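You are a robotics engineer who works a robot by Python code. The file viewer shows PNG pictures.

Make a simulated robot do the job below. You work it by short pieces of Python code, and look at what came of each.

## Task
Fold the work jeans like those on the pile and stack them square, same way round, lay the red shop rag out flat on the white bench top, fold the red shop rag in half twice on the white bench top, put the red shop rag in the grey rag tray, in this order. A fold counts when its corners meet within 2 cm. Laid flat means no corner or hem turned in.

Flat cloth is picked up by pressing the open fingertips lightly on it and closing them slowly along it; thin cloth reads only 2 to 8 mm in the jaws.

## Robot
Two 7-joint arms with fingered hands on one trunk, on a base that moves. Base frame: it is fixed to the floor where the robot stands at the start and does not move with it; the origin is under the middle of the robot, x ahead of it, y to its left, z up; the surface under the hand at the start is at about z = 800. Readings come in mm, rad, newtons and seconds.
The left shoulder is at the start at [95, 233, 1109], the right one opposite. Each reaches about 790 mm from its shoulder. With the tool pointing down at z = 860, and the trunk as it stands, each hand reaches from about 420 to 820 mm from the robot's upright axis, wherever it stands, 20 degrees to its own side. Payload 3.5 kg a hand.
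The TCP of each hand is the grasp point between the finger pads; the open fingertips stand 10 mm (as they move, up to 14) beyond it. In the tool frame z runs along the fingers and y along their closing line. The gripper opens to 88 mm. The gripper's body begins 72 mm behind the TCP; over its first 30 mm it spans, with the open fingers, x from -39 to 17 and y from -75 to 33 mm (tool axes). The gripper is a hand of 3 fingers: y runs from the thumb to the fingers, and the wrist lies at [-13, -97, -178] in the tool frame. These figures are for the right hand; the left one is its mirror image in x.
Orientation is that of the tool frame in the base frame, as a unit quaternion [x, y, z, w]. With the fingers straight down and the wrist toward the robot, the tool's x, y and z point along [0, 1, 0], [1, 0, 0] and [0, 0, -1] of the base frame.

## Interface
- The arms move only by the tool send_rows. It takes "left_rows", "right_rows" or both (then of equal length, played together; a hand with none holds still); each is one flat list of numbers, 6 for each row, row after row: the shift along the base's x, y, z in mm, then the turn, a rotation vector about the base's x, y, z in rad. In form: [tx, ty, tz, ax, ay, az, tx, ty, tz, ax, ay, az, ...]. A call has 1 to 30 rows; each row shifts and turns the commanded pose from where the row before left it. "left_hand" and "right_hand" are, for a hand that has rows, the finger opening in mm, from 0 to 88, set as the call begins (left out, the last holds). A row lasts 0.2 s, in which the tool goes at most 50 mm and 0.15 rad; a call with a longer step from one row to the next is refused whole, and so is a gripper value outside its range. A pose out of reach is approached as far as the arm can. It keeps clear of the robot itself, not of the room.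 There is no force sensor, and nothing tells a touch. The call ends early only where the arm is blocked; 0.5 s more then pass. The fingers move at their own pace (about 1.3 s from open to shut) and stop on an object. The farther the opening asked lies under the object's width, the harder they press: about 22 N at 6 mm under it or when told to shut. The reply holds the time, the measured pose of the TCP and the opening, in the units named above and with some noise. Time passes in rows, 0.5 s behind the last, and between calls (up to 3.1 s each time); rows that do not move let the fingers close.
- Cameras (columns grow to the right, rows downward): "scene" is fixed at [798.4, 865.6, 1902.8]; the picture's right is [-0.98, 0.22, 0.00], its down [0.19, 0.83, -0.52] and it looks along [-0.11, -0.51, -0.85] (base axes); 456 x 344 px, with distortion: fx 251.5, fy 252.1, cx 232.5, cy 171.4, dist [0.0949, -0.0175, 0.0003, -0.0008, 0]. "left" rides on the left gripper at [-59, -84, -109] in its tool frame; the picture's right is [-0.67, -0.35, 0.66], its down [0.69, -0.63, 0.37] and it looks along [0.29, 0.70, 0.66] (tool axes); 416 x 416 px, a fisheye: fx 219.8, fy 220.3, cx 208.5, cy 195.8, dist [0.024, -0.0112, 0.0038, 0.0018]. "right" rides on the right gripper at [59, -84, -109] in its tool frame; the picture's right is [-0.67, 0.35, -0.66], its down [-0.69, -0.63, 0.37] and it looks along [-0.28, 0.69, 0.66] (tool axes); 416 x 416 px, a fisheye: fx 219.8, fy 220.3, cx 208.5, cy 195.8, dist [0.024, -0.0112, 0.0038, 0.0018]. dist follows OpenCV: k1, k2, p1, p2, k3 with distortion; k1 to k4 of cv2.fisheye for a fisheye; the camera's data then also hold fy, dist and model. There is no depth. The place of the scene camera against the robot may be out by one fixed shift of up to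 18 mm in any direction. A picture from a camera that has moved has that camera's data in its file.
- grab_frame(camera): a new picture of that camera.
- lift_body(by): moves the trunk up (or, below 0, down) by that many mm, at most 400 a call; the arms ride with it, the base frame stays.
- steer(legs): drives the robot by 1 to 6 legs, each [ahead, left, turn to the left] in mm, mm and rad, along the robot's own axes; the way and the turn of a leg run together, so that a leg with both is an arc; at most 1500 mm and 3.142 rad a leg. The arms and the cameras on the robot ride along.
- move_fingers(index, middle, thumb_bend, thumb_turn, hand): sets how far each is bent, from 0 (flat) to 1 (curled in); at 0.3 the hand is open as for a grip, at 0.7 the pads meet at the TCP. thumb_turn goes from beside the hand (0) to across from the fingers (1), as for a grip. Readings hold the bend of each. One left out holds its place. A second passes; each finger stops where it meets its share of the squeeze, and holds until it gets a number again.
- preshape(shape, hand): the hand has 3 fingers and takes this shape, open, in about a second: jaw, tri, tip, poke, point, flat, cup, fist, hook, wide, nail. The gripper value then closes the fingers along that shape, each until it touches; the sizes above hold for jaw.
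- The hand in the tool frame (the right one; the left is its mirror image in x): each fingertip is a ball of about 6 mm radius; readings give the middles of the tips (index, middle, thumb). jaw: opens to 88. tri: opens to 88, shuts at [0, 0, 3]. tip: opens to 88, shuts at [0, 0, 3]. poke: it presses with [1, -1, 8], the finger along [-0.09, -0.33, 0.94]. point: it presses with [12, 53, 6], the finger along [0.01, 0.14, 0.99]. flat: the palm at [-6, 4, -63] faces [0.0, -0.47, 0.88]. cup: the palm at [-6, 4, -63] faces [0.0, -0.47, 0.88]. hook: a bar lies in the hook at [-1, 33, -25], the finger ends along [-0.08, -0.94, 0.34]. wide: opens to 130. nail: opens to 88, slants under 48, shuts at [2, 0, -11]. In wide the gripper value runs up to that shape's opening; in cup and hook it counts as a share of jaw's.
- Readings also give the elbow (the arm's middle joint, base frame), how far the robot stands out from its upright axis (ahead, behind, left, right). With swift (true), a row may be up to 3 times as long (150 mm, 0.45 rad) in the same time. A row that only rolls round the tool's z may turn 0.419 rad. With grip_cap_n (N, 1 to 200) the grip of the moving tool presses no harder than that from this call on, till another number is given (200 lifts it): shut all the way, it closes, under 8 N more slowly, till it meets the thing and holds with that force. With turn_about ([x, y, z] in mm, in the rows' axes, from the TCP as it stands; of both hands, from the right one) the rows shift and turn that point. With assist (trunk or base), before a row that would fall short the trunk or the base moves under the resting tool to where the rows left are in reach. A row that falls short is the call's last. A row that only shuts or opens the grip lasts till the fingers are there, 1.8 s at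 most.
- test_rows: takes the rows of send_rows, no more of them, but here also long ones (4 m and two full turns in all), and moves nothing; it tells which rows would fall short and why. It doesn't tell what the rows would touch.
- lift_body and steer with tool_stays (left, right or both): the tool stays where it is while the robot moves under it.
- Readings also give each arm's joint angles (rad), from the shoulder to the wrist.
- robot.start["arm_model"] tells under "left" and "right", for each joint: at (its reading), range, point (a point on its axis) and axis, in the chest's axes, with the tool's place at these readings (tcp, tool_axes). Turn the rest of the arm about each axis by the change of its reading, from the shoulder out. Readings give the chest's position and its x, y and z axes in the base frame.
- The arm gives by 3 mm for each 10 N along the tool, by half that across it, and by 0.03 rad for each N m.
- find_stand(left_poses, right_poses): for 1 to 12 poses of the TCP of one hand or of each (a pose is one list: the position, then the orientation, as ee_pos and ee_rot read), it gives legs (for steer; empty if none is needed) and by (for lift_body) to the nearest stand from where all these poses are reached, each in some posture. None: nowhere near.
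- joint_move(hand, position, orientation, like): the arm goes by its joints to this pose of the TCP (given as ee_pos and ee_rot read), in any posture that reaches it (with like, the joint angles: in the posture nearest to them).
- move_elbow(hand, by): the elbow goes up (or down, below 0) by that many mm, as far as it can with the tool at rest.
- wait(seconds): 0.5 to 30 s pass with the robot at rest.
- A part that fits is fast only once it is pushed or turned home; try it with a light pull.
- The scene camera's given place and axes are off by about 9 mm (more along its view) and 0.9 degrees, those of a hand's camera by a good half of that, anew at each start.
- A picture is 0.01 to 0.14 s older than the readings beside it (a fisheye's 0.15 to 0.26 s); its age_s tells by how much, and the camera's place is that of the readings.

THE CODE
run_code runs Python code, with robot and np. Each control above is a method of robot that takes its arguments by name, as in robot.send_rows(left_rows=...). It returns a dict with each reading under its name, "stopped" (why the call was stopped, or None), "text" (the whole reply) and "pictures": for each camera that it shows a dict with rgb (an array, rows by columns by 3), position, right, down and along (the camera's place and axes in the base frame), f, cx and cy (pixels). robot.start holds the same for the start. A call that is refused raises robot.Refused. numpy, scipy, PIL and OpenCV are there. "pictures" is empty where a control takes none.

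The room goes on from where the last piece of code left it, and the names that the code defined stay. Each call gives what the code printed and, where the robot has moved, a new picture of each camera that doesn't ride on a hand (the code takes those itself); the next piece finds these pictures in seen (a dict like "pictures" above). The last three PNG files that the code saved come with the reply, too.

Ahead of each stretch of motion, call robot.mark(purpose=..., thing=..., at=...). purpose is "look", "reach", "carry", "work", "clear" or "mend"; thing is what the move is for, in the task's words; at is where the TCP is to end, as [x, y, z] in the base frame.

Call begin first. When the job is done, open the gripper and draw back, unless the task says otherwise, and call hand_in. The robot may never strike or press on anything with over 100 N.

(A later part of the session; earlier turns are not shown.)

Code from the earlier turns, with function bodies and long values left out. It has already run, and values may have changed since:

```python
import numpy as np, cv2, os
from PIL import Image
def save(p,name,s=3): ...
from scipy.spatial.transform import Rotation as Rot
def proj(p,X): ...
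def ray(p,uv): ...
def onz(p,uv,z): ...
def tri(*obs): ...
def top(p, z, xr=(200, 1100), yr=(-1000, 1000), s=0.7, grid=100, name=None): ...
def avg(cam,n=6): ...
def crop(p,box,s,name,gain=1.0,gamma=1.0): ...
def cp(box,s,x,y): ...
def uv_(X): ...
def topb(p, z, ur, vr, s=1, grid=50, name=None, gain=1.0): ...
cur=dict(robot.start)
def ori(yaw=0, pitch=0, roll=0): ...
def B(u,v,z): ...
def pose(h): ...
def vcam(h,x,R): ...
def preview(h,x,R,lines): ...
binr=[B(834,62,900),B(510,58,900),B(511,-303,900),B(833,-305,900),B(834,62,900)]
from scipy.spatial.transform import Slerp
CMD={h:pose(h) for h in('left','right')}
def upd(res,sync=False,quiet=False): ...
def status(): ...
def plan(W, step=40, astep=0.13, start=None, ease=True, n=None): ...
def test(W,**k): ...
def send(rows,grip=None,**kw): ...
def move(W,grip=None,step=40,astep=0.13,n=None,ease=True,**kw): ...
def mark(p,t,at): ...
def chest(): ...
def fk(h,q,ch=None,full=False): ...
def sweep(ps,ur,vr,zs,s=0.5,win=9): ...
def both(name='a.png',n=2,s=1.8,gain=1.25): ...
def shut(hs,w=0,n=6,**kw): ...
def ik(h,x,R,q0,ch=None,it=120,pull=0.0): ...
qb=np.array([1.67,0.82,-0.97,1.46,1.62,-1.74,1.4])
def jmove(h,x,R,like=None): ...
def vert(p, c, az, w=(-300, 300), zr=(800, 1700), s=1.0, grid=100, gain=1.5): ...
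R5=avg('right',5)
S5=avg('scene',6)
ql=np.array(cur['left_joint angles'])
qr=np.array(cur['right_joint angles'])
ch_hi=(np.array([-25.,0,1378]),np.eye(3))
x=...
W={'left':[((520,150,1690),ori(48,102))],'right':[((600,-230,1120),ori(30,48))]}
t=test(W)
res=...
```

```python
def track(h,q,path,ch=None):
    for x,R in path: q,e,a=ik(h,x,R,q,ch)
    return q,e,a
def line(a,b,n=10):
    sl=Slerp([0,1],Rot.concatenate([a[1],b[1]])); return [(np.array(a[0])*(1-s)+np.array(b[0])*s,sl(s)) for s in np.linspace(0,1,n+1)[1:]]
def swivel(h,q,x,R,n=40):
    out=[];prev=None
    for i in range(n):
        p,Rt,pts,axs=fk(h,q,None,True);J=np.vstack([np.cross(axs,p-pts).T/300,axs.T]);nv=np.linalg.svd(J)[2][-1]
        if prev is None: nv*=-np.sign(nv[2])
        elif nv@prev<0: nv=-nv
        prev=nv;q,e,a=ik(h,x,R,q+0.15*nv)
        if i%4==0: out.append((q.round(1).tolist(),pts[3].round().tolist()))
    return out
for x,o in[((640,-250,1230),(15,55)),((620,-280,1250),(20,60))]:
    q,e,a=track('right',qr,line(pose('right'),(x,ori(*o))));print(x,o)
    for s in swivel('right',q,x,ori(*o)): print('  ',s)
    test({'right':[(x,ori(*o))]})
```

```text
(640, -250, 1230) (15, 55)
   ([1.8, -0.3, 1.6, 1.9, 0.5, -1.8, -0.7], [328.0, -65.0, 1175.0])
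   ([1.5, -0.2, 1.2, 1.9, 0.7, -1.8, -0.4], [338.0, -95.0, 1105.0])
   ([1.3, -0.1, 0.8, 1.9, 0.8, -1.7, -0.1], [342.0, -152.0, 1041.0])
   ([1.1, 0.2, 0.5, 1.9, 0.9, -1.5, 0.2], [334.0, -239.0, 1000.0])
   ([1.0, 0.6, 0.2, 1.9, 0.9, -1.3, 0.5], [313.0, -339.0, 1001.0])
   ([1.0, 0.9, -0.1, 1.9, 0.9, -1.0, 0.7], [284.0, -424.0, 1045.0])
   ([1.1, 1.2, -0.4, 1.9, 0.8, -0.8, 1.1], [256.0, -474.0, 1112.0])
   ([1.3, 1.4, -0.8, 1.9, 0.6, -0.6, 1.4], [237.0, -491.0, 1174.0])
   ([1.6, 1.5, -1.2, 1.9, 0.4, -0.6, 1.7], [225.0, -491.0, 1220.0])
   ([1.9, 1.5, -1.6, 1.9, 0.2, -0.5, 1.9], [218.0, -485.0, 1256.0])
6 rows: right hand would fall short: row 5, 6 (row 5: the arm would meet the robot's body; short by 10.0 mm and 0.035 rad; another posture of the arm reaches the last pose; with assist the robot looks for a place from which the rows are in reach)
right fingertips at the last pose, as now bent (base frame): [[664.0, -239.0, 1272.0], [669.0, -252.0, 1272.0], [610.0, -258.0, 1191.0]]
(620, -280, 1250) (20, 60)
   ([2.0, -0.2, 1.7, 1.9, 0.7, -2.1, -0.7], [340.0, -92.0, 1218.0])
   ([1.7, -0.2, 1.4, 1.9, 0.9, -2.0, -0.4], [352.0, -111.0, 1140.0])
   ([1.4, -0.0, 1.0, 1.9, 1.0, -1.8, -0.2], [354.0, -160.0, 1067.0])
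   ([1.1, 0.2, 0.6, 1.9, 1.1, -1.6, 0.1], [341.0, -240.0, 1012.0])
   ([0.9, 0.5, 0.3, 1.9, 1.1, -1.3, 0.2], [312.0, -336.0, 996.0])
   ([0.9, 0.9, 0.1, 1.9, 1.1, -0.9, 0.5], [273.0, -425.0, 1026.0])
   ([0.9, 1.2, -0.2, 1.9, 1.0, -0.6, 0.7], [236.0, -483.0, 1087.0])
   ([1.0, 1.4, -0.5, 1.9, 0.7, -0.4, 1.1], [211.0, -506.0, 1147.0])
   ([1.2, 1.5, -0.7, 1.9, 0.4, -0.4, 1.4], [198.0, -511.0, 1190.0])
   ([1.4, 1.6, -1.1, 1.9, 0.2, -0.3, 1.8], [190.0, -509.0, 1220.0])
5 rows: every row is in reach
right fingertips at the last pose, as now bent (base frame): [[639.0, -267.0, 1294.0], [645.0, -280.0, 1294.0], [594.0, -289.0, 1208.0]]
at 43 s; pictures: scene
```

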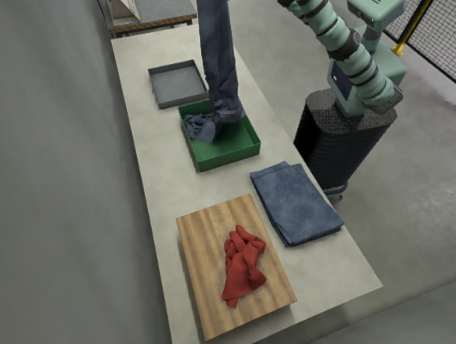

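```python
W={'left':[((520,150,1690),ori(48,102))],'right':[((680,-310,1270),ori(15,58))]}
t=test(W)
if 'every row' in t:
    mark('reach','work jeans',W['right'][0][0])
    move(W,step=30,astep=0.1); status()
    res=upd(robot.move_elbow(hand='right',by=-300)); print(res['text'].split('\n')[-2:]); status()
```

```text
10 rows: every row is in reach
left fingertips at the last pose, as now bent (base frame): [[519.0, 149.0, 1700.0], [509.0, 162.0, 1696.0], [517.0, 156.0, 1679.0]]
right fingertips at the last pose, as now bent (base frame): [[701.0, -299.0, 1313.0], [706.0, -312.0, 1313.0], [652.0, -317.0, 1229.0]]
left [ 512.4  152.6 1691.5] bench [ 528.2   82.6 1691.5] w 0.0 err [-7.6  2.6  1.5] 0.007 elbow [312.3, 231.1, 1359.1] q [ 2.26  0.58 -0.78  1.04 -0.16 -1.54  1.14]
right [ 677.1 -310.  1272.2] bench [ 629.5 -397.9 1272.2] w 88.0 err [-2.9  0.   2.2] 0.008 elbow [357.0, -129.9, 1200.2] q [ 1.91 -0.05  1.62  1.62  0.51 -1.74 -0.75]
t 46.6 base [3.6, -1.4, 0.002] trunk [-227.0, 228.0] chest [16.5, -1.2, 1150.8]
['chest position: [16.5, -1.3, 1149.5]', 'chest axes: [[0.9898, 0.0002, -0.1425], [-0.0001, 1.0, 0.0009], [0.1425, -0.0009, 0.9898]]']
left [ 512.5  150.6 1692.3] bench [ 528.1   80.6 1692.3] w 0.0 err [-7.5  0.6  2.3] 0.008 elbow [311.5, 229.5, 1360.7] q [ 2.27  0.57 -0.78  1.04 -0.16 -1.54  1.14]
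right [ 676.2 -312.3 1273.3] bench [ 628.3 -400.1 1273.3] w 88.0 err [-3.8 -2.3  3.3] 0.006 elbow [342.0, -310.6, 1043.1] q [ 1.17  0.42  0.5   1.6   1.01 -1.36  0.06]
t 48.3 base [3.6, -1.4, 0.002] trunk [-227.0, 228.0] chest [16.5, -1.3, 1149.5]
at 48 s; pictures: scene
```

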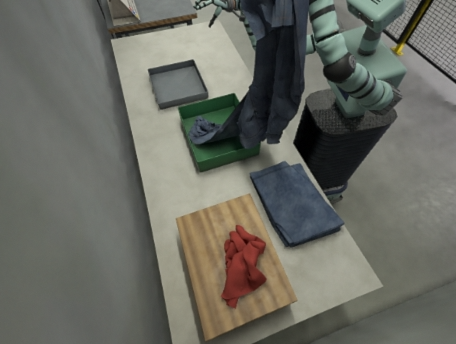

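```python
mark('carry','work jeans',pose('left')[0]+[0,0,228])
res=upd(robot.lift_body(by=228),sync=True); print(res['text'].split('\n')[-1]); status(); print(cur['chest axes'],cur['stands out'])
upd(robot.wait(seconds=1.0))
R5=avg('right',5);S5=avg('scene',6)
crop(R5,(0,0,416,416),2.2,'a.png',1.6);crop(S5,(170,0,340,180),5.5,'b.png',2.0)
```

```text
chest axes: [[1.0, 0.0, -0.0041], [0.0, 1.0, 0.0009], [0.0041, -0.0009, 1.0]]
left [ 513.4  149.5 1920.4] bench [ 528.8   79.4 1920.4] w 0.0 err [0. 0. 0.] 0.0 elbow [284.0, 174.0, 1557.0] q [ 2.04  0.3  -0.3   0.81 -0.76 -1.2   1.02]
right [ 677.4 -311.4 1499.2] bench [ 629.6 -399.4 1499.2] w 88.0 err [0. 0. 0.] 0.0 elbow [277.3, -385.5, 1309.8] q [ 1.02  0.7   0.07  1.38  1.08 -0.91  0.15]
t 52.1 base [3.6, -1.4, 0.002] trunk [-455.0, 0.0] chest [-24.2, -1.2, 1378.9]
[[1.0, 0.0, -0.0041], [0.0, 1.0, 0.0009], [0.0041, -0.0009, 1.0]] [718.0, 230.0, 302.0, 456.0]
at 55 s; pictures: scene, a.png, b.png
```

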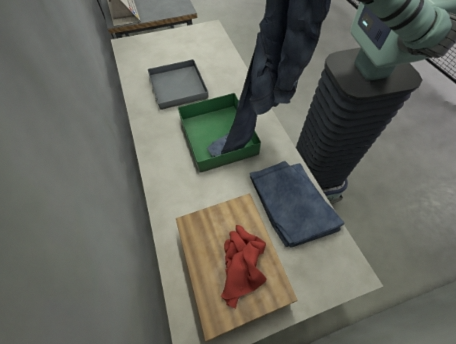

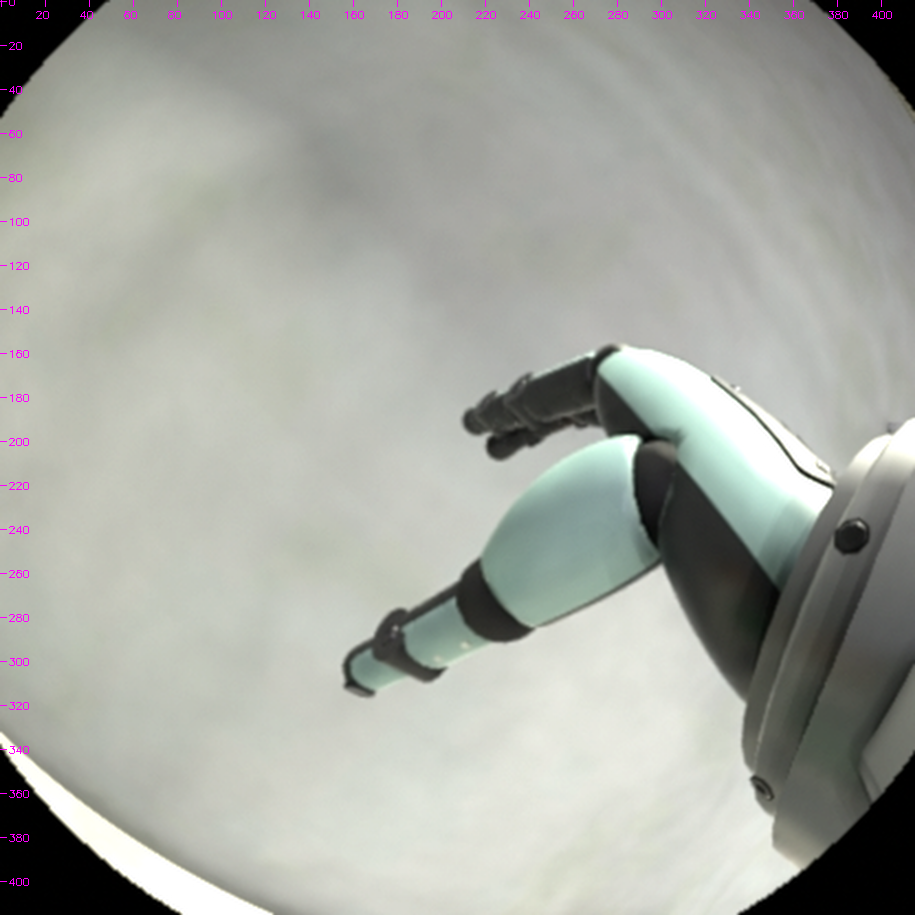

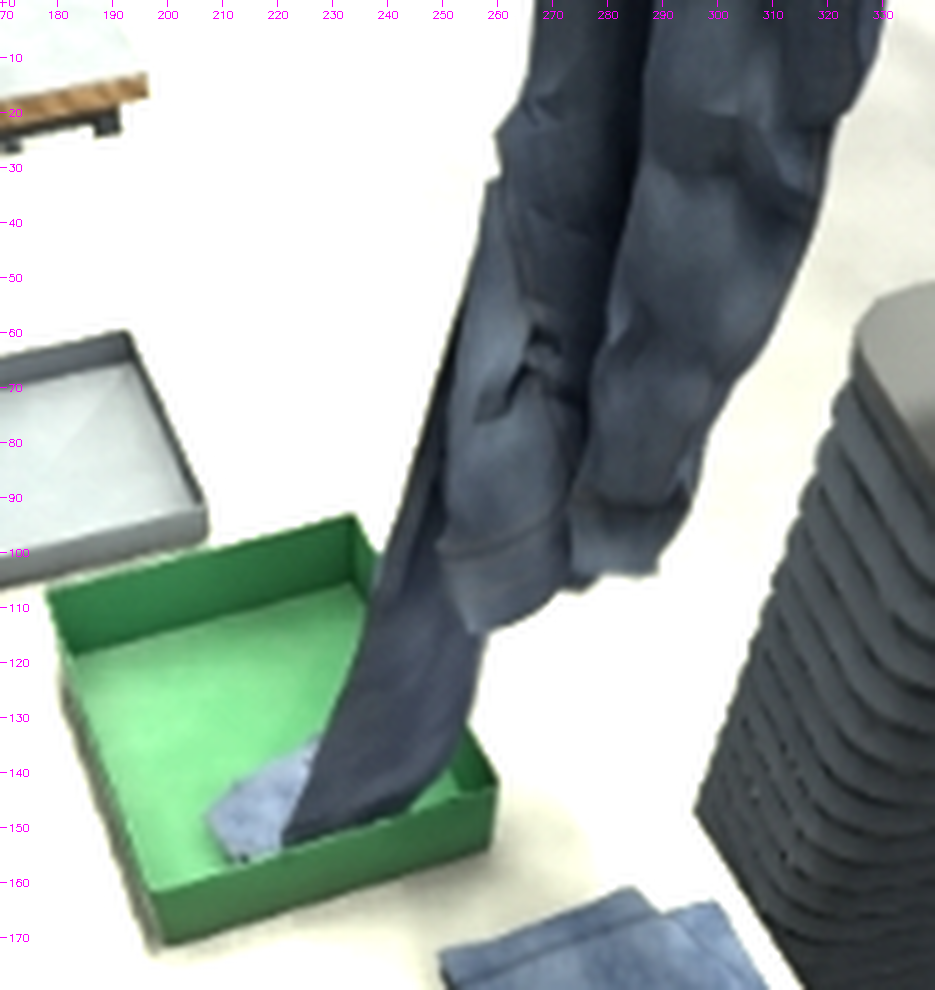

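```python
def ony(p,uv,y):
    d=ray(p,uv); return p['position']+d*(y-p['position'][1])/d[1]
for uv in[(257,114),(288,103),(262,25),(270,5),(325,10)]:
    print(uv,[ony(S5,uv,y).round() for y in(100,150,200,250)])
ln=[[(513,150,1920),(513,150,850)],[(400,180,1400),(400,180,1130),(600,180,1130),(600,180,1400)],binr]
C=[((520,-110,1200),ori(60,40)),((500,-80,1180),ori(55,45)),((480,-120,1200),ori(60,50))]
Image.fromarray(np.hstack([preview('right',*c,ln) for c in C])).save('a.png')
qr=np.array(cur['right_joint angles'])
for c in C: test({'right':[c]}); print(track('right',qr,line(pose('right'),c))[0].round(2),vcam('right',*c)['position'].round())
```

```text
(257, 114) [array([ 514.,  100., 1068.]), array([ 533.,  150., 1122.]), array([ 551.,  200., 1177.]), array([ 570.,  250., 1232.])]
(288, 103) [array([ 376.,  100., 1103.]), array([ 404.,  150., 1155.]), array([ 431.,  200., 1207.]), array([ 459.,  250., 1259.])]
(262, 25) [array([ 533.,  100., 1453.]), array([ 550.,  150., 1482.]), array([ 567.,  200., 1511.]), array([ 585.,  250., 1541.])]
(270, 5) [array([ 514.,  100., 1505.]), array([ 533.,  150., 1531.]), array([ 551.,  200., 1557.]), array([ 570.,  250., 1583.])]
(325, 10) [array([ 333.,  100., 1469.]), array([ 363.,  150., 1497.]), array([ 393.,  200., 1525.]), array([ 424.,  250., 1554.])]
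11 rows: every row is in reach
right fingertips at the last pose, as now bent (base frame): [[534.0, -73.0, 1231.0], [547.0, -79.0, 1231.0], [501.0, -142.0, 1168.0]]
[ 0.51  0.53 -0.21  1.7   1.76 -1.07 -0.42] [ 401. -199. 1231.]
12 rows: every row is in reach
right fingertips at the last pose, as now bent (base frame): [[516.0, -47.0, 1215.0], [528.0, -54.0, 1215.0], [480.0, -108.0, 1145.0]]
[ 0.38  0.47 -0.27  1.82  1.55 -0.84 -0.42] [ 373. -160. 1199.]
12 rows: every row is in reach
right fingertips at the last pose, as now bent (base frame): [[492.0, -88.0, 1237.0], [505.0, -94.0, 1238.0], [464.0, -146.0, 1162.0]]
[ 0.31  0.5  -0.12  1.83  1.88 -0.98 -0.62] [ 360. -212. 1207.]
at 55 s; pictures: scene, a.png
```

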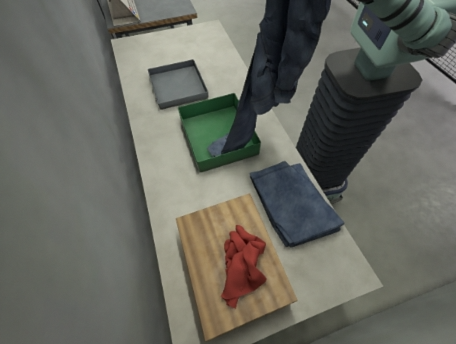

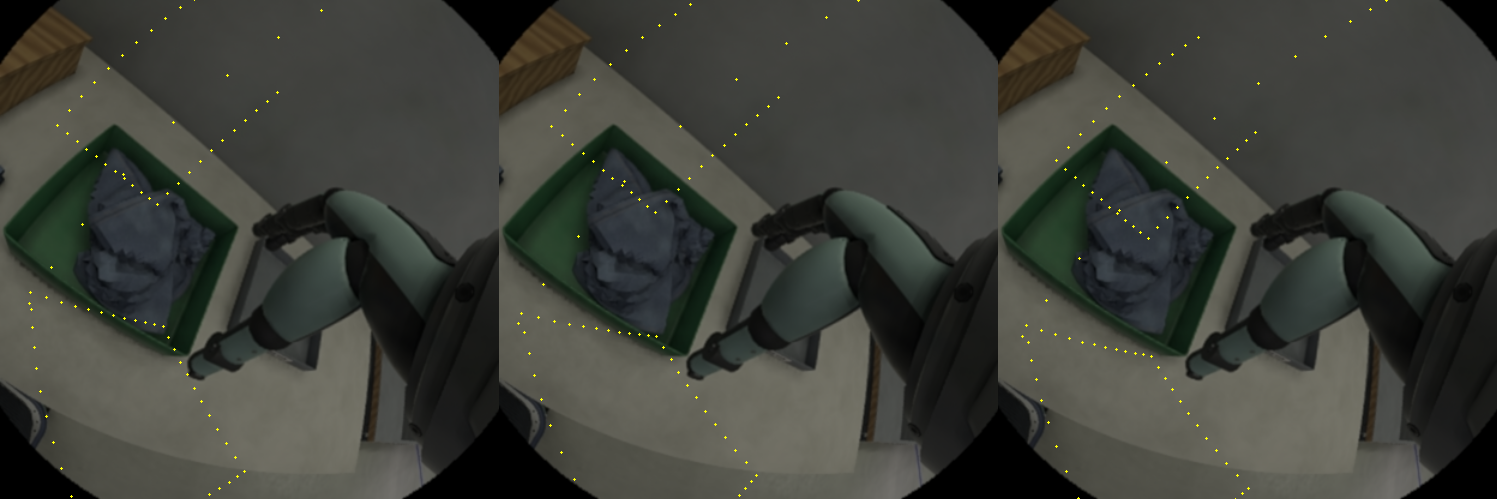

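```python
W={'right':[((460,-120,1190),ori(55,48))]}
t=test(W)
if 'every row' in t:
    mark('reach','work jeans',W['right'][0][0])
    move(W); status()
    R6=avg('right',6);S6=avg('scene',8)
    crop(R6,(0,0,416,416),2.4,'a.png',1.7)
    Image.fromarray(np.hstack([vert(R6,(480,150),70,zr=(800,1600),gain=2.0,s=1.2),vert(S6,(480,180),-114,zr=(800,1600),gain=2.4,s=1.2)])).save('b.png')
```

```text
12 rows: every row is in reach
right fingertips at the last pose, as now bent (base frame): [[474.0, -88.0, 1226.0], [487.0, -95.0, 1226.0], [441.0, -146.0, 1153.0]]
left [ 512.6  150.9 1919.8] bench [ 528.2   80.9 1919.8] w 0.0 err [-0.8  1.4 -0.6] 0.003 elbow [281.4, 178.4, 1561.2] q [ 2.04  0.3  -0.3   0.81 -0.76 -1.2   1.02]
right [ 458.7 -117.  1189.6] bench [ 438.9 -177.4 1189.6] w 88.0 err [-1.3  3.  -0.4] 0.009 elbow [105.6, -392.2, 1133.7] q [ 0.22  0.55 -0.18  1.98  1.68 -0.84 -0.5 ]
t 58.3 base [3.6, -1.4, 0.002] trunk [-455.0, 0.0] chest [-25.6, -0.5, 1380.1]
at 59 s; pictures: scene, a.png, b.png
```

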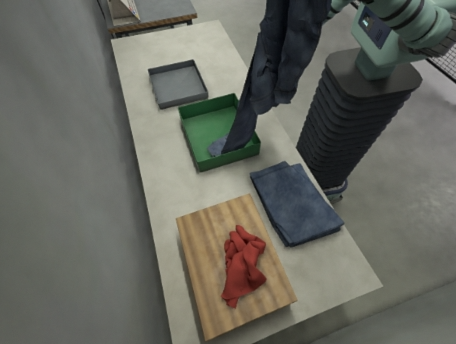

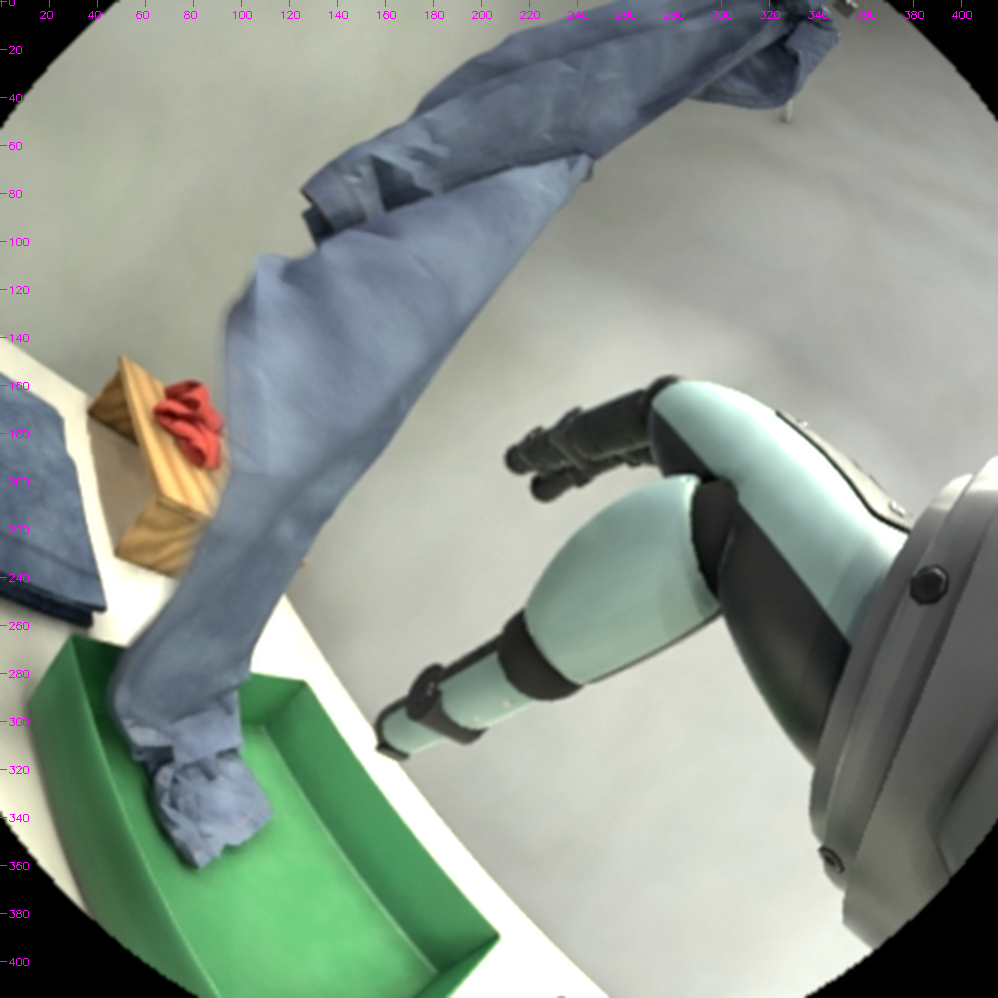

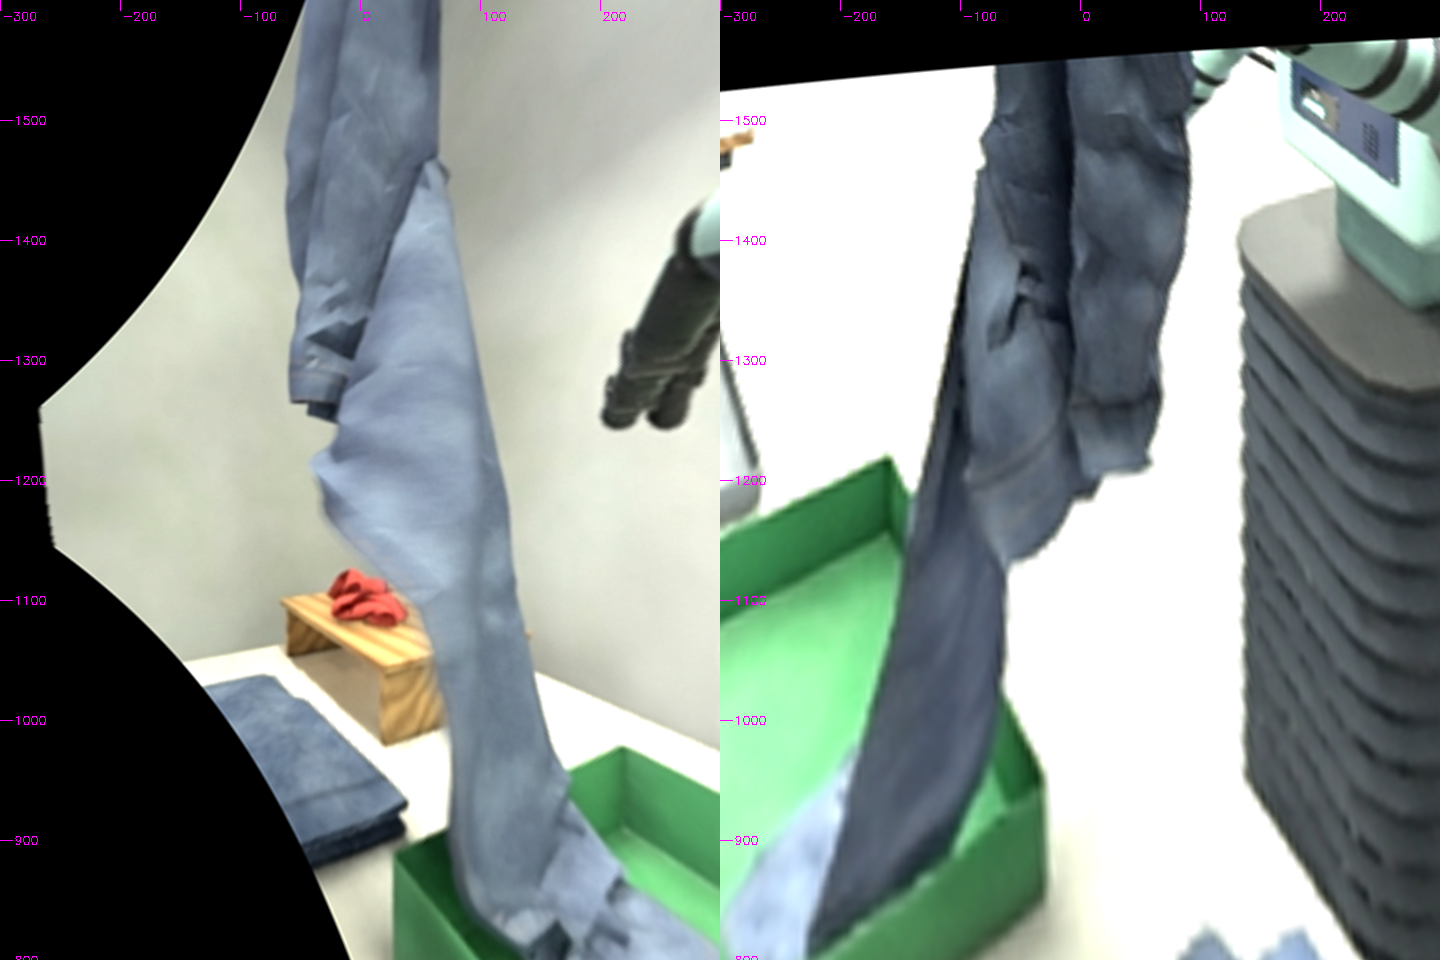

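```python
R6=avg('right',16);S6=avg('scene',20)
crop(R6,(100,20,260,135),7.5,'a.png',2.0);crop(S6,(240,0,335,125),8.5,'b.png',2.6,0.9);crop(R6,(35,265,125,370),8,'c.png',1.7)
```

```text
at 59 s; pictures: a.png, b.png, c.png
```

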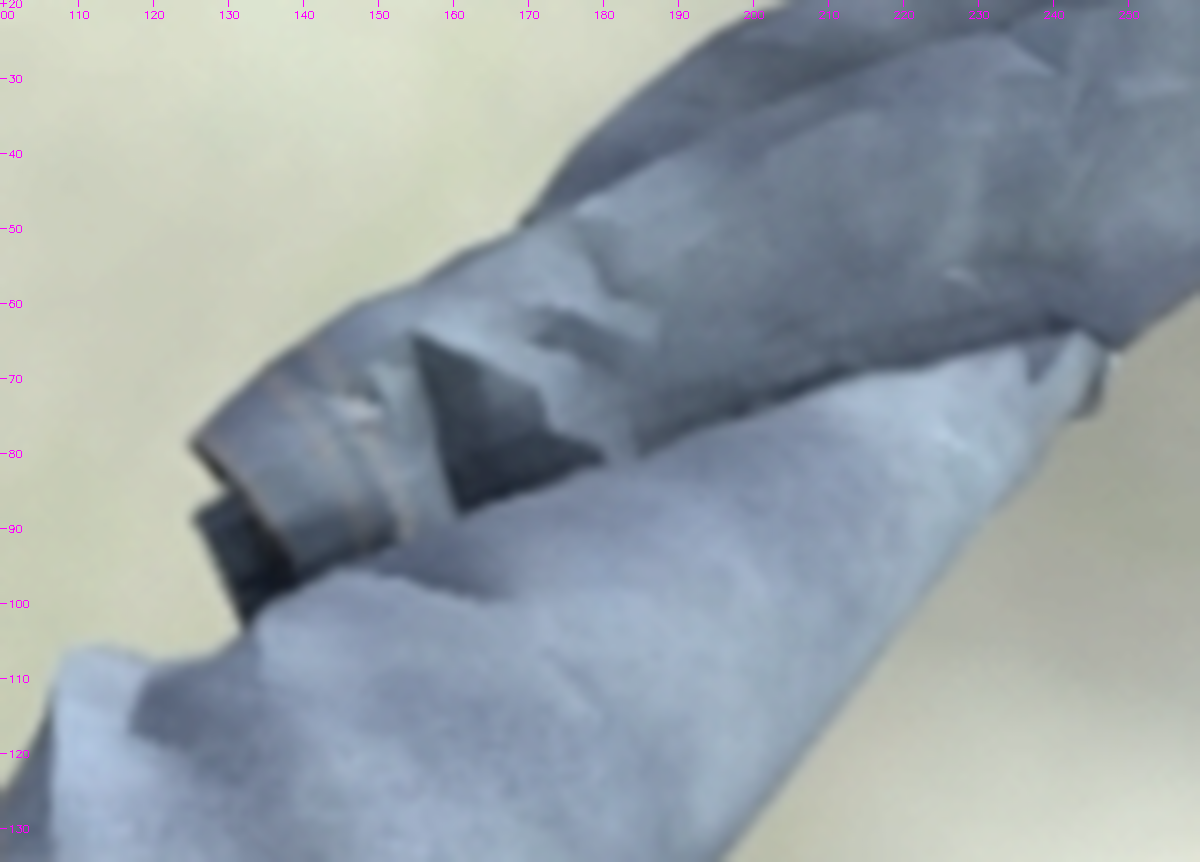

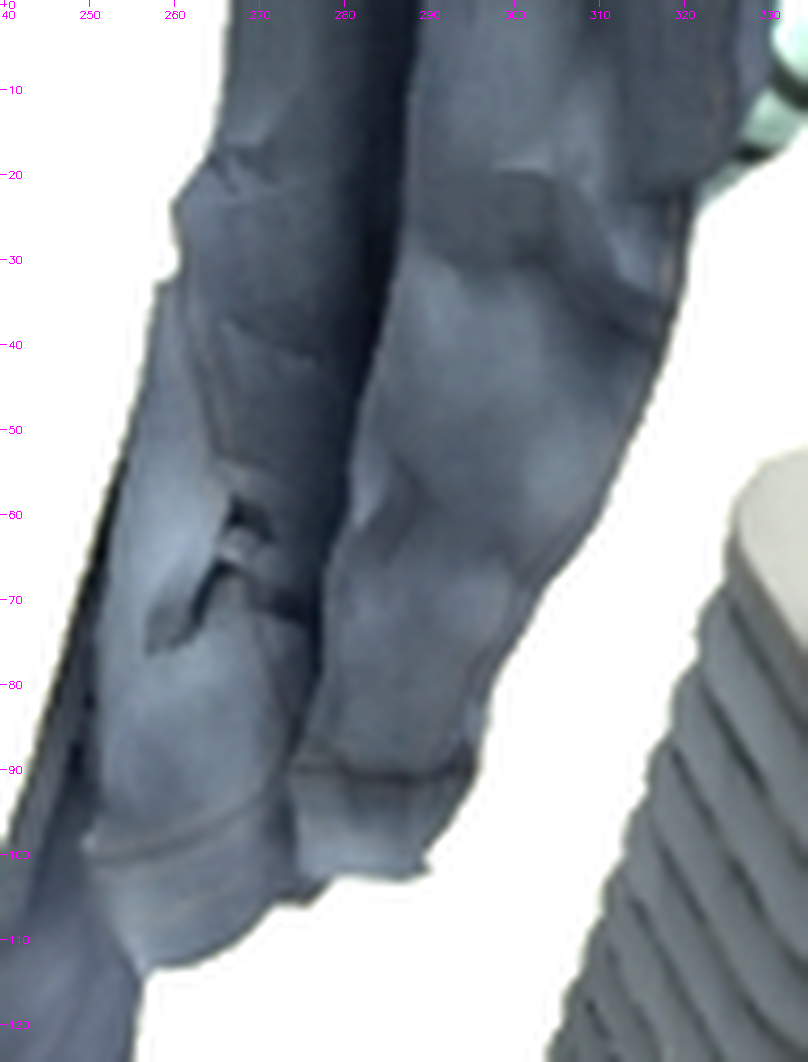

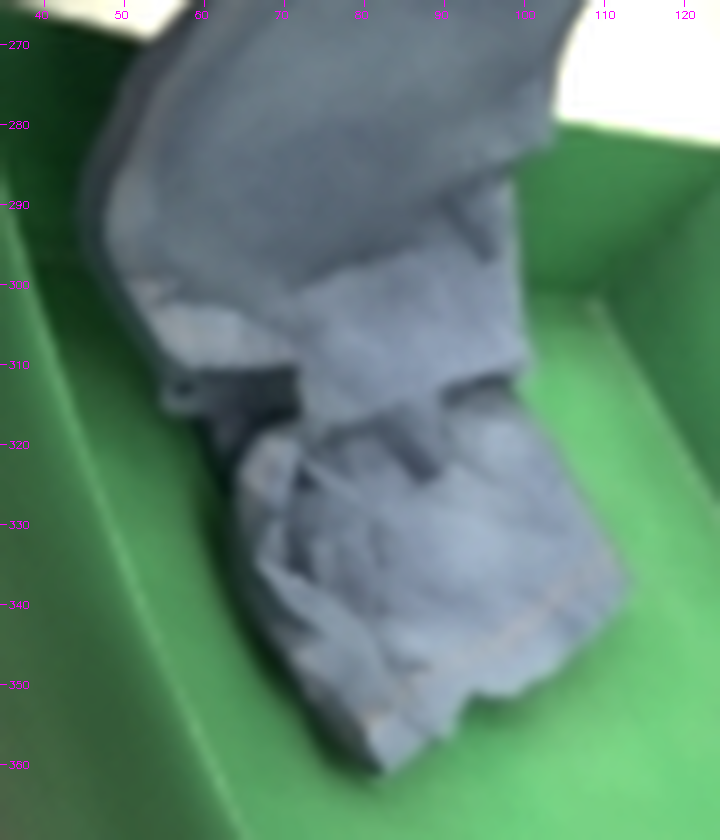

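```python
for nm,a,b in[('band edge',(125.3,78.3),(289.5,101.5)),('band edge2',(131,85),(289.5,101.5)),('band line',(139,66),(295.3,89)),('rivet',(147.5,74),(295,88)),('crotch',(246,66),(260,25)),('hipfold',(169,49),(321,22)),('edge3',(125.3,88.3),(276,105.5)),('edge4',(125.3,88.3),(271,105.5))]:
    print(nm,tri((R6,a),(S6,b)))
# epipolar lines of R6 points in the scene picture
im=cv2.resize(np.clip(np.asarray(S6['rgb'])[0:125,240:335]*2.6,0,255).astype(np.uint8),None,fx=8,fy=8,interpolation=cv2.INTER_CUBIC)
for a,col in[((125.3,78.3),(255,0,0)),((147.5,74),(0,255,0)),((125.3,88.3),(255,255,0)),((139,95),(0,255,255)),((169,49),(255,0,255))]:
    for y in range(100,330,20):
        X=ony(R6,a,y);u=(proj(S6,X)-[240,0]+0.5)*8;cv2.circle(im,(int(u[0]),int(u[1])),2,col,-1);cv2.putText(im,str(y),(int(u[0])+3,int(u[1])),0,0.35,col,1)
Image.fromarray(im).save('a.png')
```

```text
band edge (array([ 456.1,  264.3, 1281.2]), [6.2, 6.2])
band edge2 (array([ 468.3,  269.3, 1285.3]), [2.9, 2.9])
band line (array([ 444.9,  249.7, 1317.6]), [0.3, 0.3])
rivet (array([ 462.5,  257.8, 1327.7]), [10.5, 10.5])
crotch (array([ 558.7,  160.8, 1491.1]), [2.1, 2.1])
hipfold (array([ 414.3,  197.7, 1430.5]), [63.8, 63.8])
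edge3 (array([ 485.8,  259.3, 1266.1]), [19.9, 19.9])
edge4 (array([ 493.7,  255.8, 1265. ]), [28.5, 28.5])
at 59 s; pictures: a.png
```

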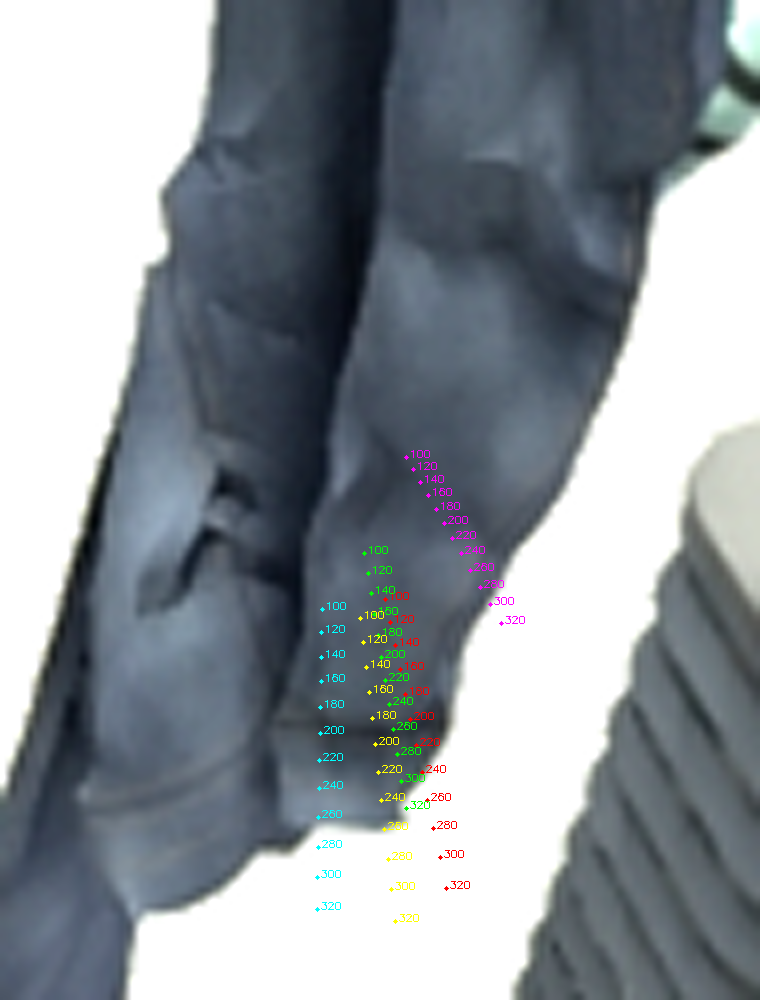

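```python
def ozy(z,y):
    z=np.array(z,float);z/=np.linalg.norm(z);y=np.array(y,float);y-=z*(y@z);y/=np.linalg.norm(y)
    return Rot.from_matrix(np.array([np.cross(y,z),y,z]).T)
def dirv(az,el=0): a,e=np.radians([az,el]); return np.array([np.cos(a)*np.cos(e),np.sin(a)*np.cos(e),np.sin(e)])
qr=np.array(cur['right_joint angles'])
ln=[[(445,250,1400),(445,250,1278),(520,230,1265),(520,230,1400)]]
ims=[]
for pre,Rg in[((400,170,1210),ozy(dirv(25,20),dirv(115))),((400,170,1210),ozy(dirv(35,10),dirv(125))),((400,190,1220),ozy(dirv(15,10),dirv(105)))]:
    gp=(468,250,1303)
    q,e,a=track('right',qr,line(pose('right'),(pre,Rg)));q2,e2,a2=track('right',q,line((pre,Rg),(gp,Rg)))
    print(q.round(2),round(e),q2.round(2),round(e2),vcam('right',pre,Rg)['position'].round())
    test({'right':[(pre,Rg),(gp,Rg)]}); ims.append(preview('right',pre,Rg,ln))
Image.fromarray(np.hstack(ims)).save('a.png')
```

```text
[ 0.41  0.1  -0.93  1.72  0.72  0.01 -2.1 ] 0 [ 0.73 -0.17 -0.73  1.41  0.76 -0.15 -2.04] 1 [ 359.   57. 1117.]
19 rows: every row is in reach
right fingertips at the last pose, as now bent (base frame): [[449.0, 297.0, 1300.0], [445.0, 296.0, 1313.0], [489.0, 206.0, 1305.0]]
[ 0.42  0.09 -0.79  1.77  1.33 -0.39 -2.35] 0 [ 0.77 -0.16 -0.63  1.44  1.23 -0.49 -2.16] 1 [ 367.   44. 1133.]
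18 rows: every row is in reach
right fingertips at the last pose, as now bent (base frame): [[442.0, 293.0, 1299.0], [440.0, 293.0, 1313.0], [497.0, 211.0, 1305.0]]
[ 0.25 -0.16 -0.84  1.77  0.04 -0.38 -1.45] 0 [ 0.62 -0.36 -0.65  1.48  0.12 -0.47 -1.41] 0 [ 326.   82. 1143.]
18 rows: every row is in reach
right fingertips at the last pose, as now bent (base frame): [[457.0, 299.0, 1299.0], [455.0, 300.0, 1313.0], [481.0, 203.0, 1305.0]]
at 59 s; pictures: scene, a.png
```

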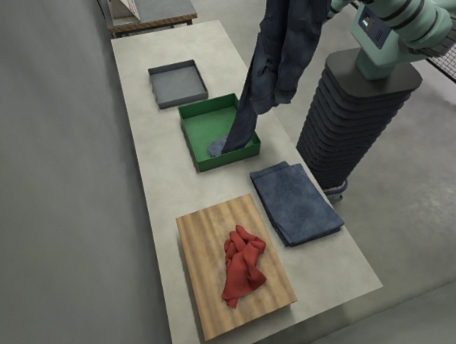

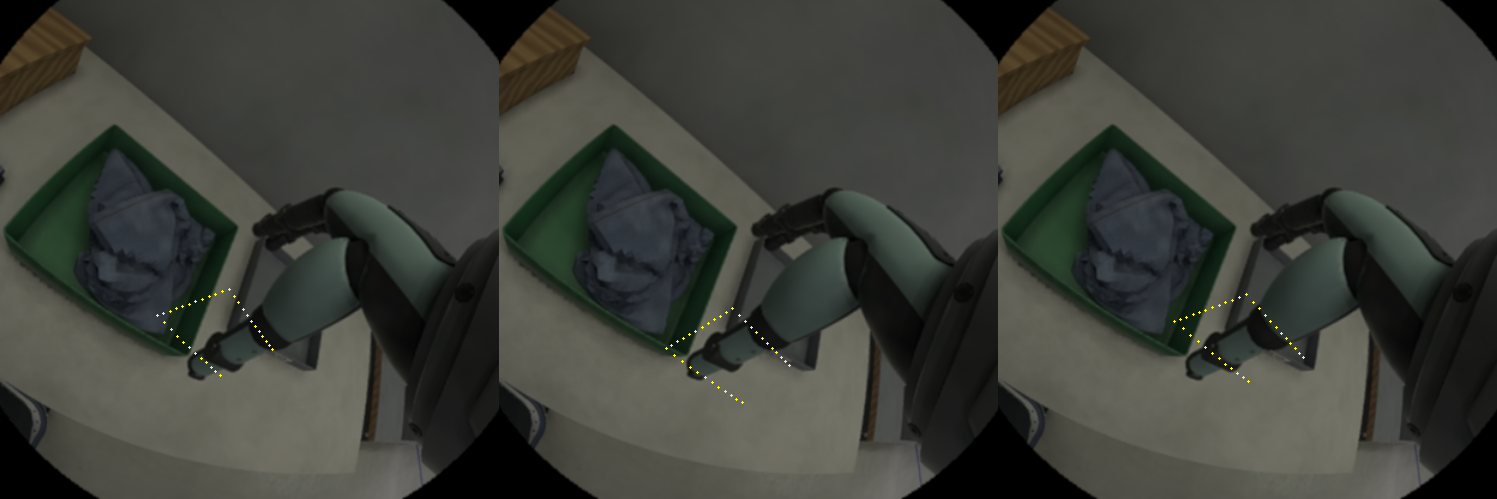

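```python
Rg=ozy(dirv(15,12),dirv(105))
Rm=Slerp([0,1],Rot.concatenate([CMD['right'][1],Rg]))(0.55)
W={'right':[((380,30,1215),Rm),((378,205,1250),Rg)]}
t=test(W)
if 'every row' in t:
    mark('reach','work jeans',W['right'][-1][0])
    move(W); status()
    R7=avg('right',6);S7=avg('scene',8)
    crop(R7,(0,0,416,416),2.4,'a.png',1.9);crop(S7,(240,0,350,135),7,'b.png',2.2,0.9)
```

```text
15 rows: every row is in reach
right fingertips at the last pose, as now bent (base frame): [[367.0, 254.0, 1246.0], [365.0, 255.0, 1260.0], [391.0, 158.0, 1252.0]]
left [ 513.   154.  1919.4] bench [ 529.    83.9 1919.4] w 0.0 err [-0.4  4.5 -1. ] 0.003 elbow [281.4, 178.4, 1561.2] q [ 2.04  0.3  -0.3   0.81 -0.76 -1.2   1.02]
right [ 376.2  205.4 1250.7] bench [ 400.3  153.1 1250.7] w 88.0 err [-1.8  0.4  0.7] 0.01 elbow [134.3, -177.9, 1111.3] q [ 0.39 -0.1  -0.98  1.84 -0.3  -0.55 -0.93]
t 63.3 base [3.6, -1.4, 0.002] trunk [-455.0, 0.0] chest [-25.2, 1.1, 1379.7]
at 64 s; pictures: scene, a.png, b.png
```

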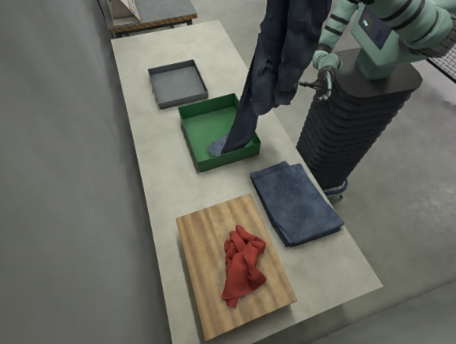

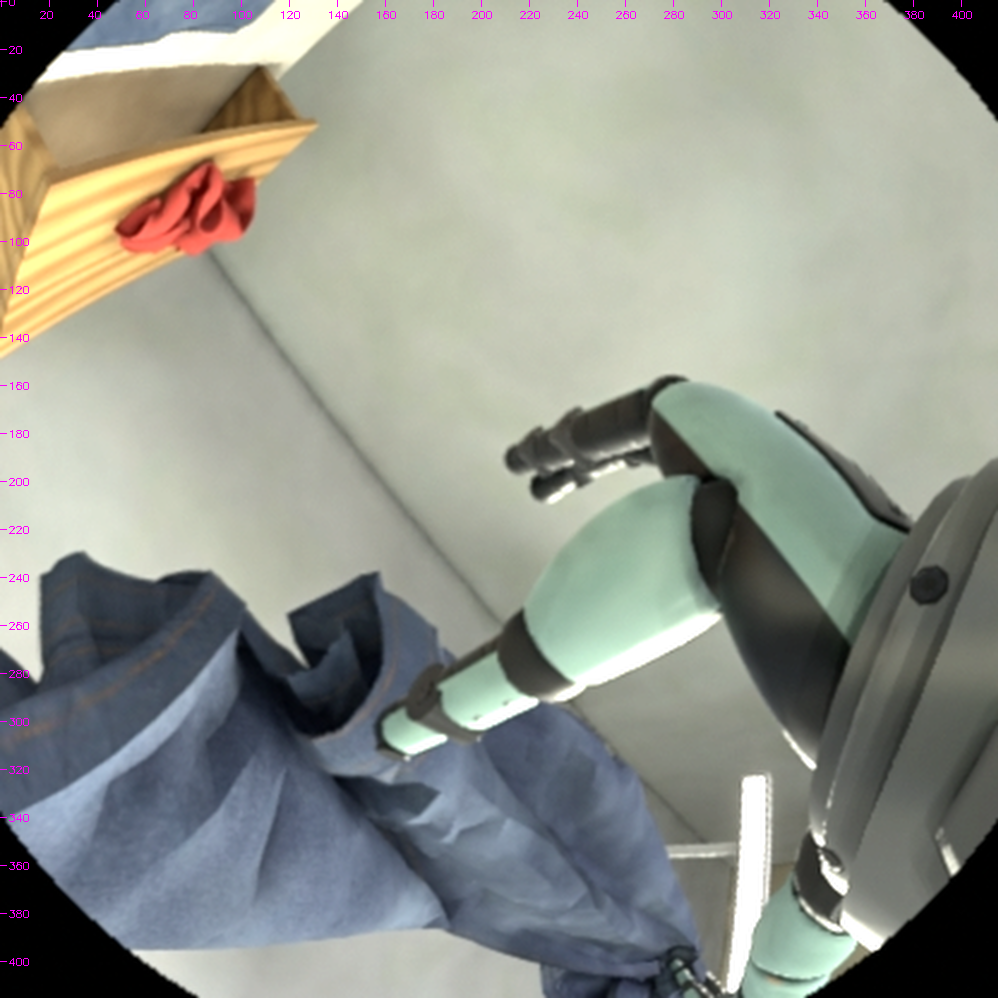

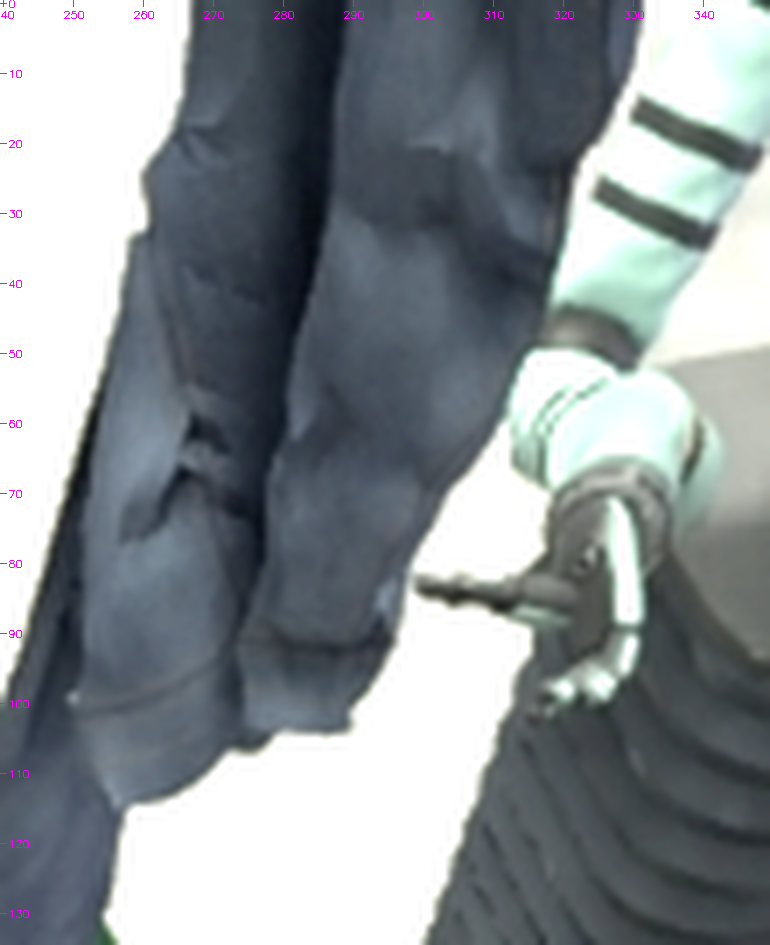

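```python
R7=avg('right',12)
crop(R7,(0,215,280,400),4.5,'a.png',2.4)
for nm,a,b,c in[('corner',(156.5,238),(125.3,78.3),(289.5,102.5)),('corner b',(156.5,238),(125.3,88.3),(289.5,102.5)),('far',(120,255),(125.3,88.3),(276,106.5)),('crotch',(185,385),(246,66),(260,25))]:
    print(nm,tri((R7,b if False else a),(R6,b)),tri((R7,a),(S7,c)),tri((R7,a),(R6,b),(S7,c)))
x,R=pose('right')
for f in cur['right_fingertips']: print(proj(S7,x+R.apply(f)))
```

```text
corner (array([ 450.4,  249.2, 1273.5]), [8.1, 8.1]) (array([ 458.1,  255.2, 1268.5]), [1.9, 1.9]) (array([ 456.7,  259.1, 1275.1]), [6.9, 10.6, 4.6])
corner b (array([ 464. ,  257.8, 1270.5]), [1.8, 1.8]) (array([ 458.1,  255.2, 1268.5]), [1.9, 1.9]) (array([ 461.9,  257.9, 1270.3]), [1.5, 3.3, 3.5])
far (array([ 453.7,  204.2, 1251.3]), [10.7, 10.7]) (array([ 504.6,  245. , 1259. ]), [8.4, 8.4]) (array([ 482.2,  236. , 1255.2]), [12.0, 25.3, 20.2])
crotch (array([ 549.3,  146. , 1480.4]), [1.1, 1.1]) (array([ 553.8,  146.7, 1481.9]), [1.5, 1.5]) (array([ 552.3,  147.1, 1481.9]), [0.7, 2.8, 2.9])
[312.33474158 102.15467285]
[313.85812098  99.27010271]
[297.05358414  84.29817745]
at 64 s; pictures: a.png
```

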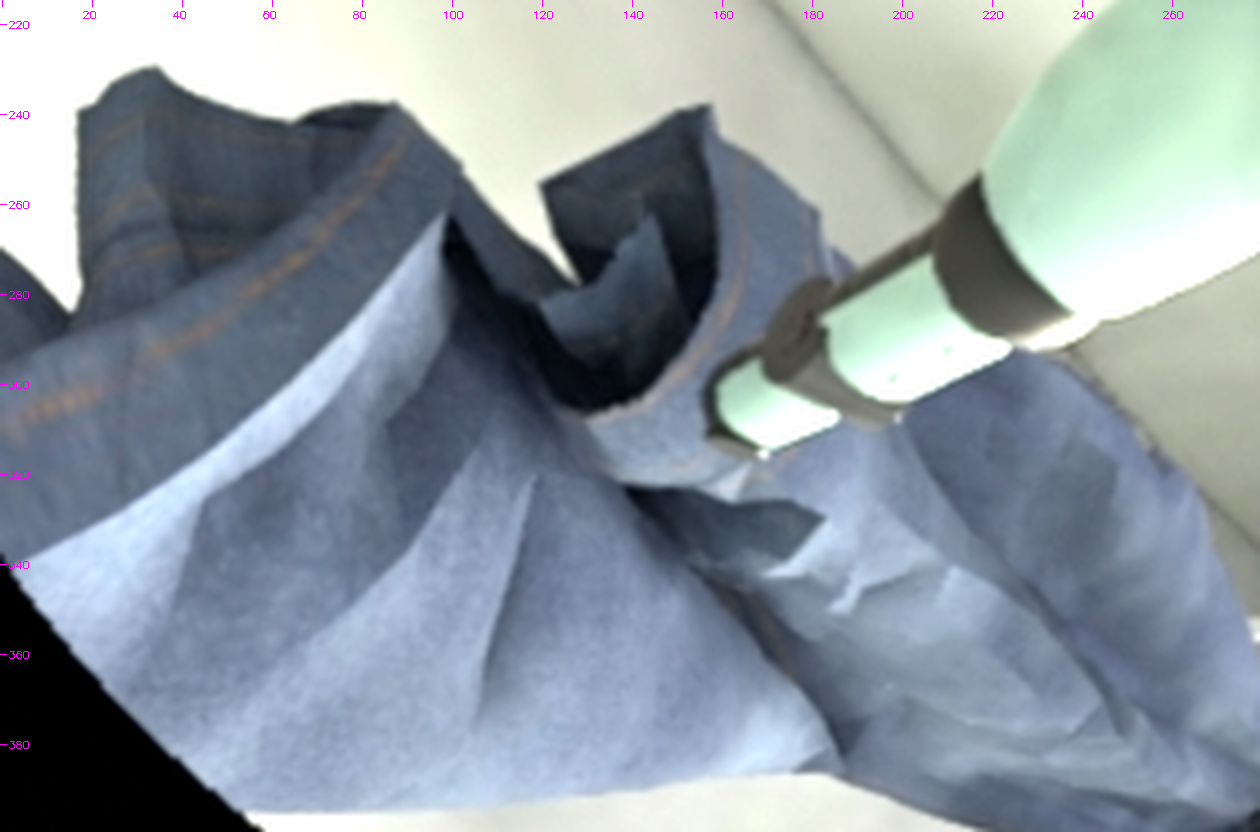

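```python
print('rivet',tri((R7,(164,321)),(R6,(147.5,74))))
edge7=np.array([(156.5,238),(157.5,255),(159,272),(155,285),(147,298),(140,305),(130,307),(120,290),(100,255)])
edge6=np.array([(125.3,78.3),(129,82.5),(132,86.5),(135.5,91),(139,96)])
e7=np.concatenate([np.linspace(a,b,10) for a,b in zip(edge7[:-1],edge7[1:])])
for b in edge6:
    rs=[tri((R7,a),(R6,b)) for a in e7];i=int(np.argmin([r[1][0] for r in rs]));print(b,e7[i].round(),rs[i])
for a in edge7: print(a,onz(R7,a,1270).round(),onz(R7,a,1260).round())
for a in[(120,255),(127,278),(120,281),(143,262),(150,280)]: print('far',a,onz(R7,a,1260).round())
```

```text
rivet (array([ 446.4,  173.1, 1301.7]), [0.2, 0.2])
[125.3  78.3] [157. 279.] (array([ 432.6,  193.9, 1269.8]), [0.9, 0.9])
[129.   82.5] [158. 261.] (array([ 451.7,  225.8, 1276.8]), [0.0, 0.0])
[132.   86.5] [157. 246.] (array([ 472.3,  259.4, 1282.6]), [0.1, 0.1])
[135.5  91. ] [128. 303.] (array([ 455.9,  171.4, 1266.8]), [0.0, 0.0])
[139.  96.] [122. 294.] (array([ 471.9,  183.6, 1268.1]), [0.3, 0.3])
[156.5 238. ] [ 460.  255. 1270.] [ 444.  239. 1260.]
[157.5 255. ] [ 446.  226. 1270.] [ 432.  213. 1260.]
[159. 272.] [ 435.  203. 1270.] [ 422.  192. 1260.]
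[155. 285.] [ 434.  189. 1270.] [ 421.  180. 1260.]
[147. 298.] [ 438.  177. 1270.] [ 425.  169. 1260.]
[140. 305.] [ 444.  171. 1270.] [ 430.  163. 1260.]
[130. 307.] [ 456.  170. 1270.] [ 440.  162. 1260.]
[120. 290.] [ 482.  191. 1270.] [ 465.  181. 1260.]
[100. 255.] [ 580.  265. 1270.] [ 553.  248. 1260.]
far (120, 255) [ 498.  232. 1260.]
far (127, 278) [ 462.  194. 1260.]
far (120, 281) [ 472.  192. 1260.]
far (143, 262) [ 449.  209. 1260.]
far (150, 280) [ 429.  186. 1260.]
at 64 s; pictures: none, as the robot has not moved
```

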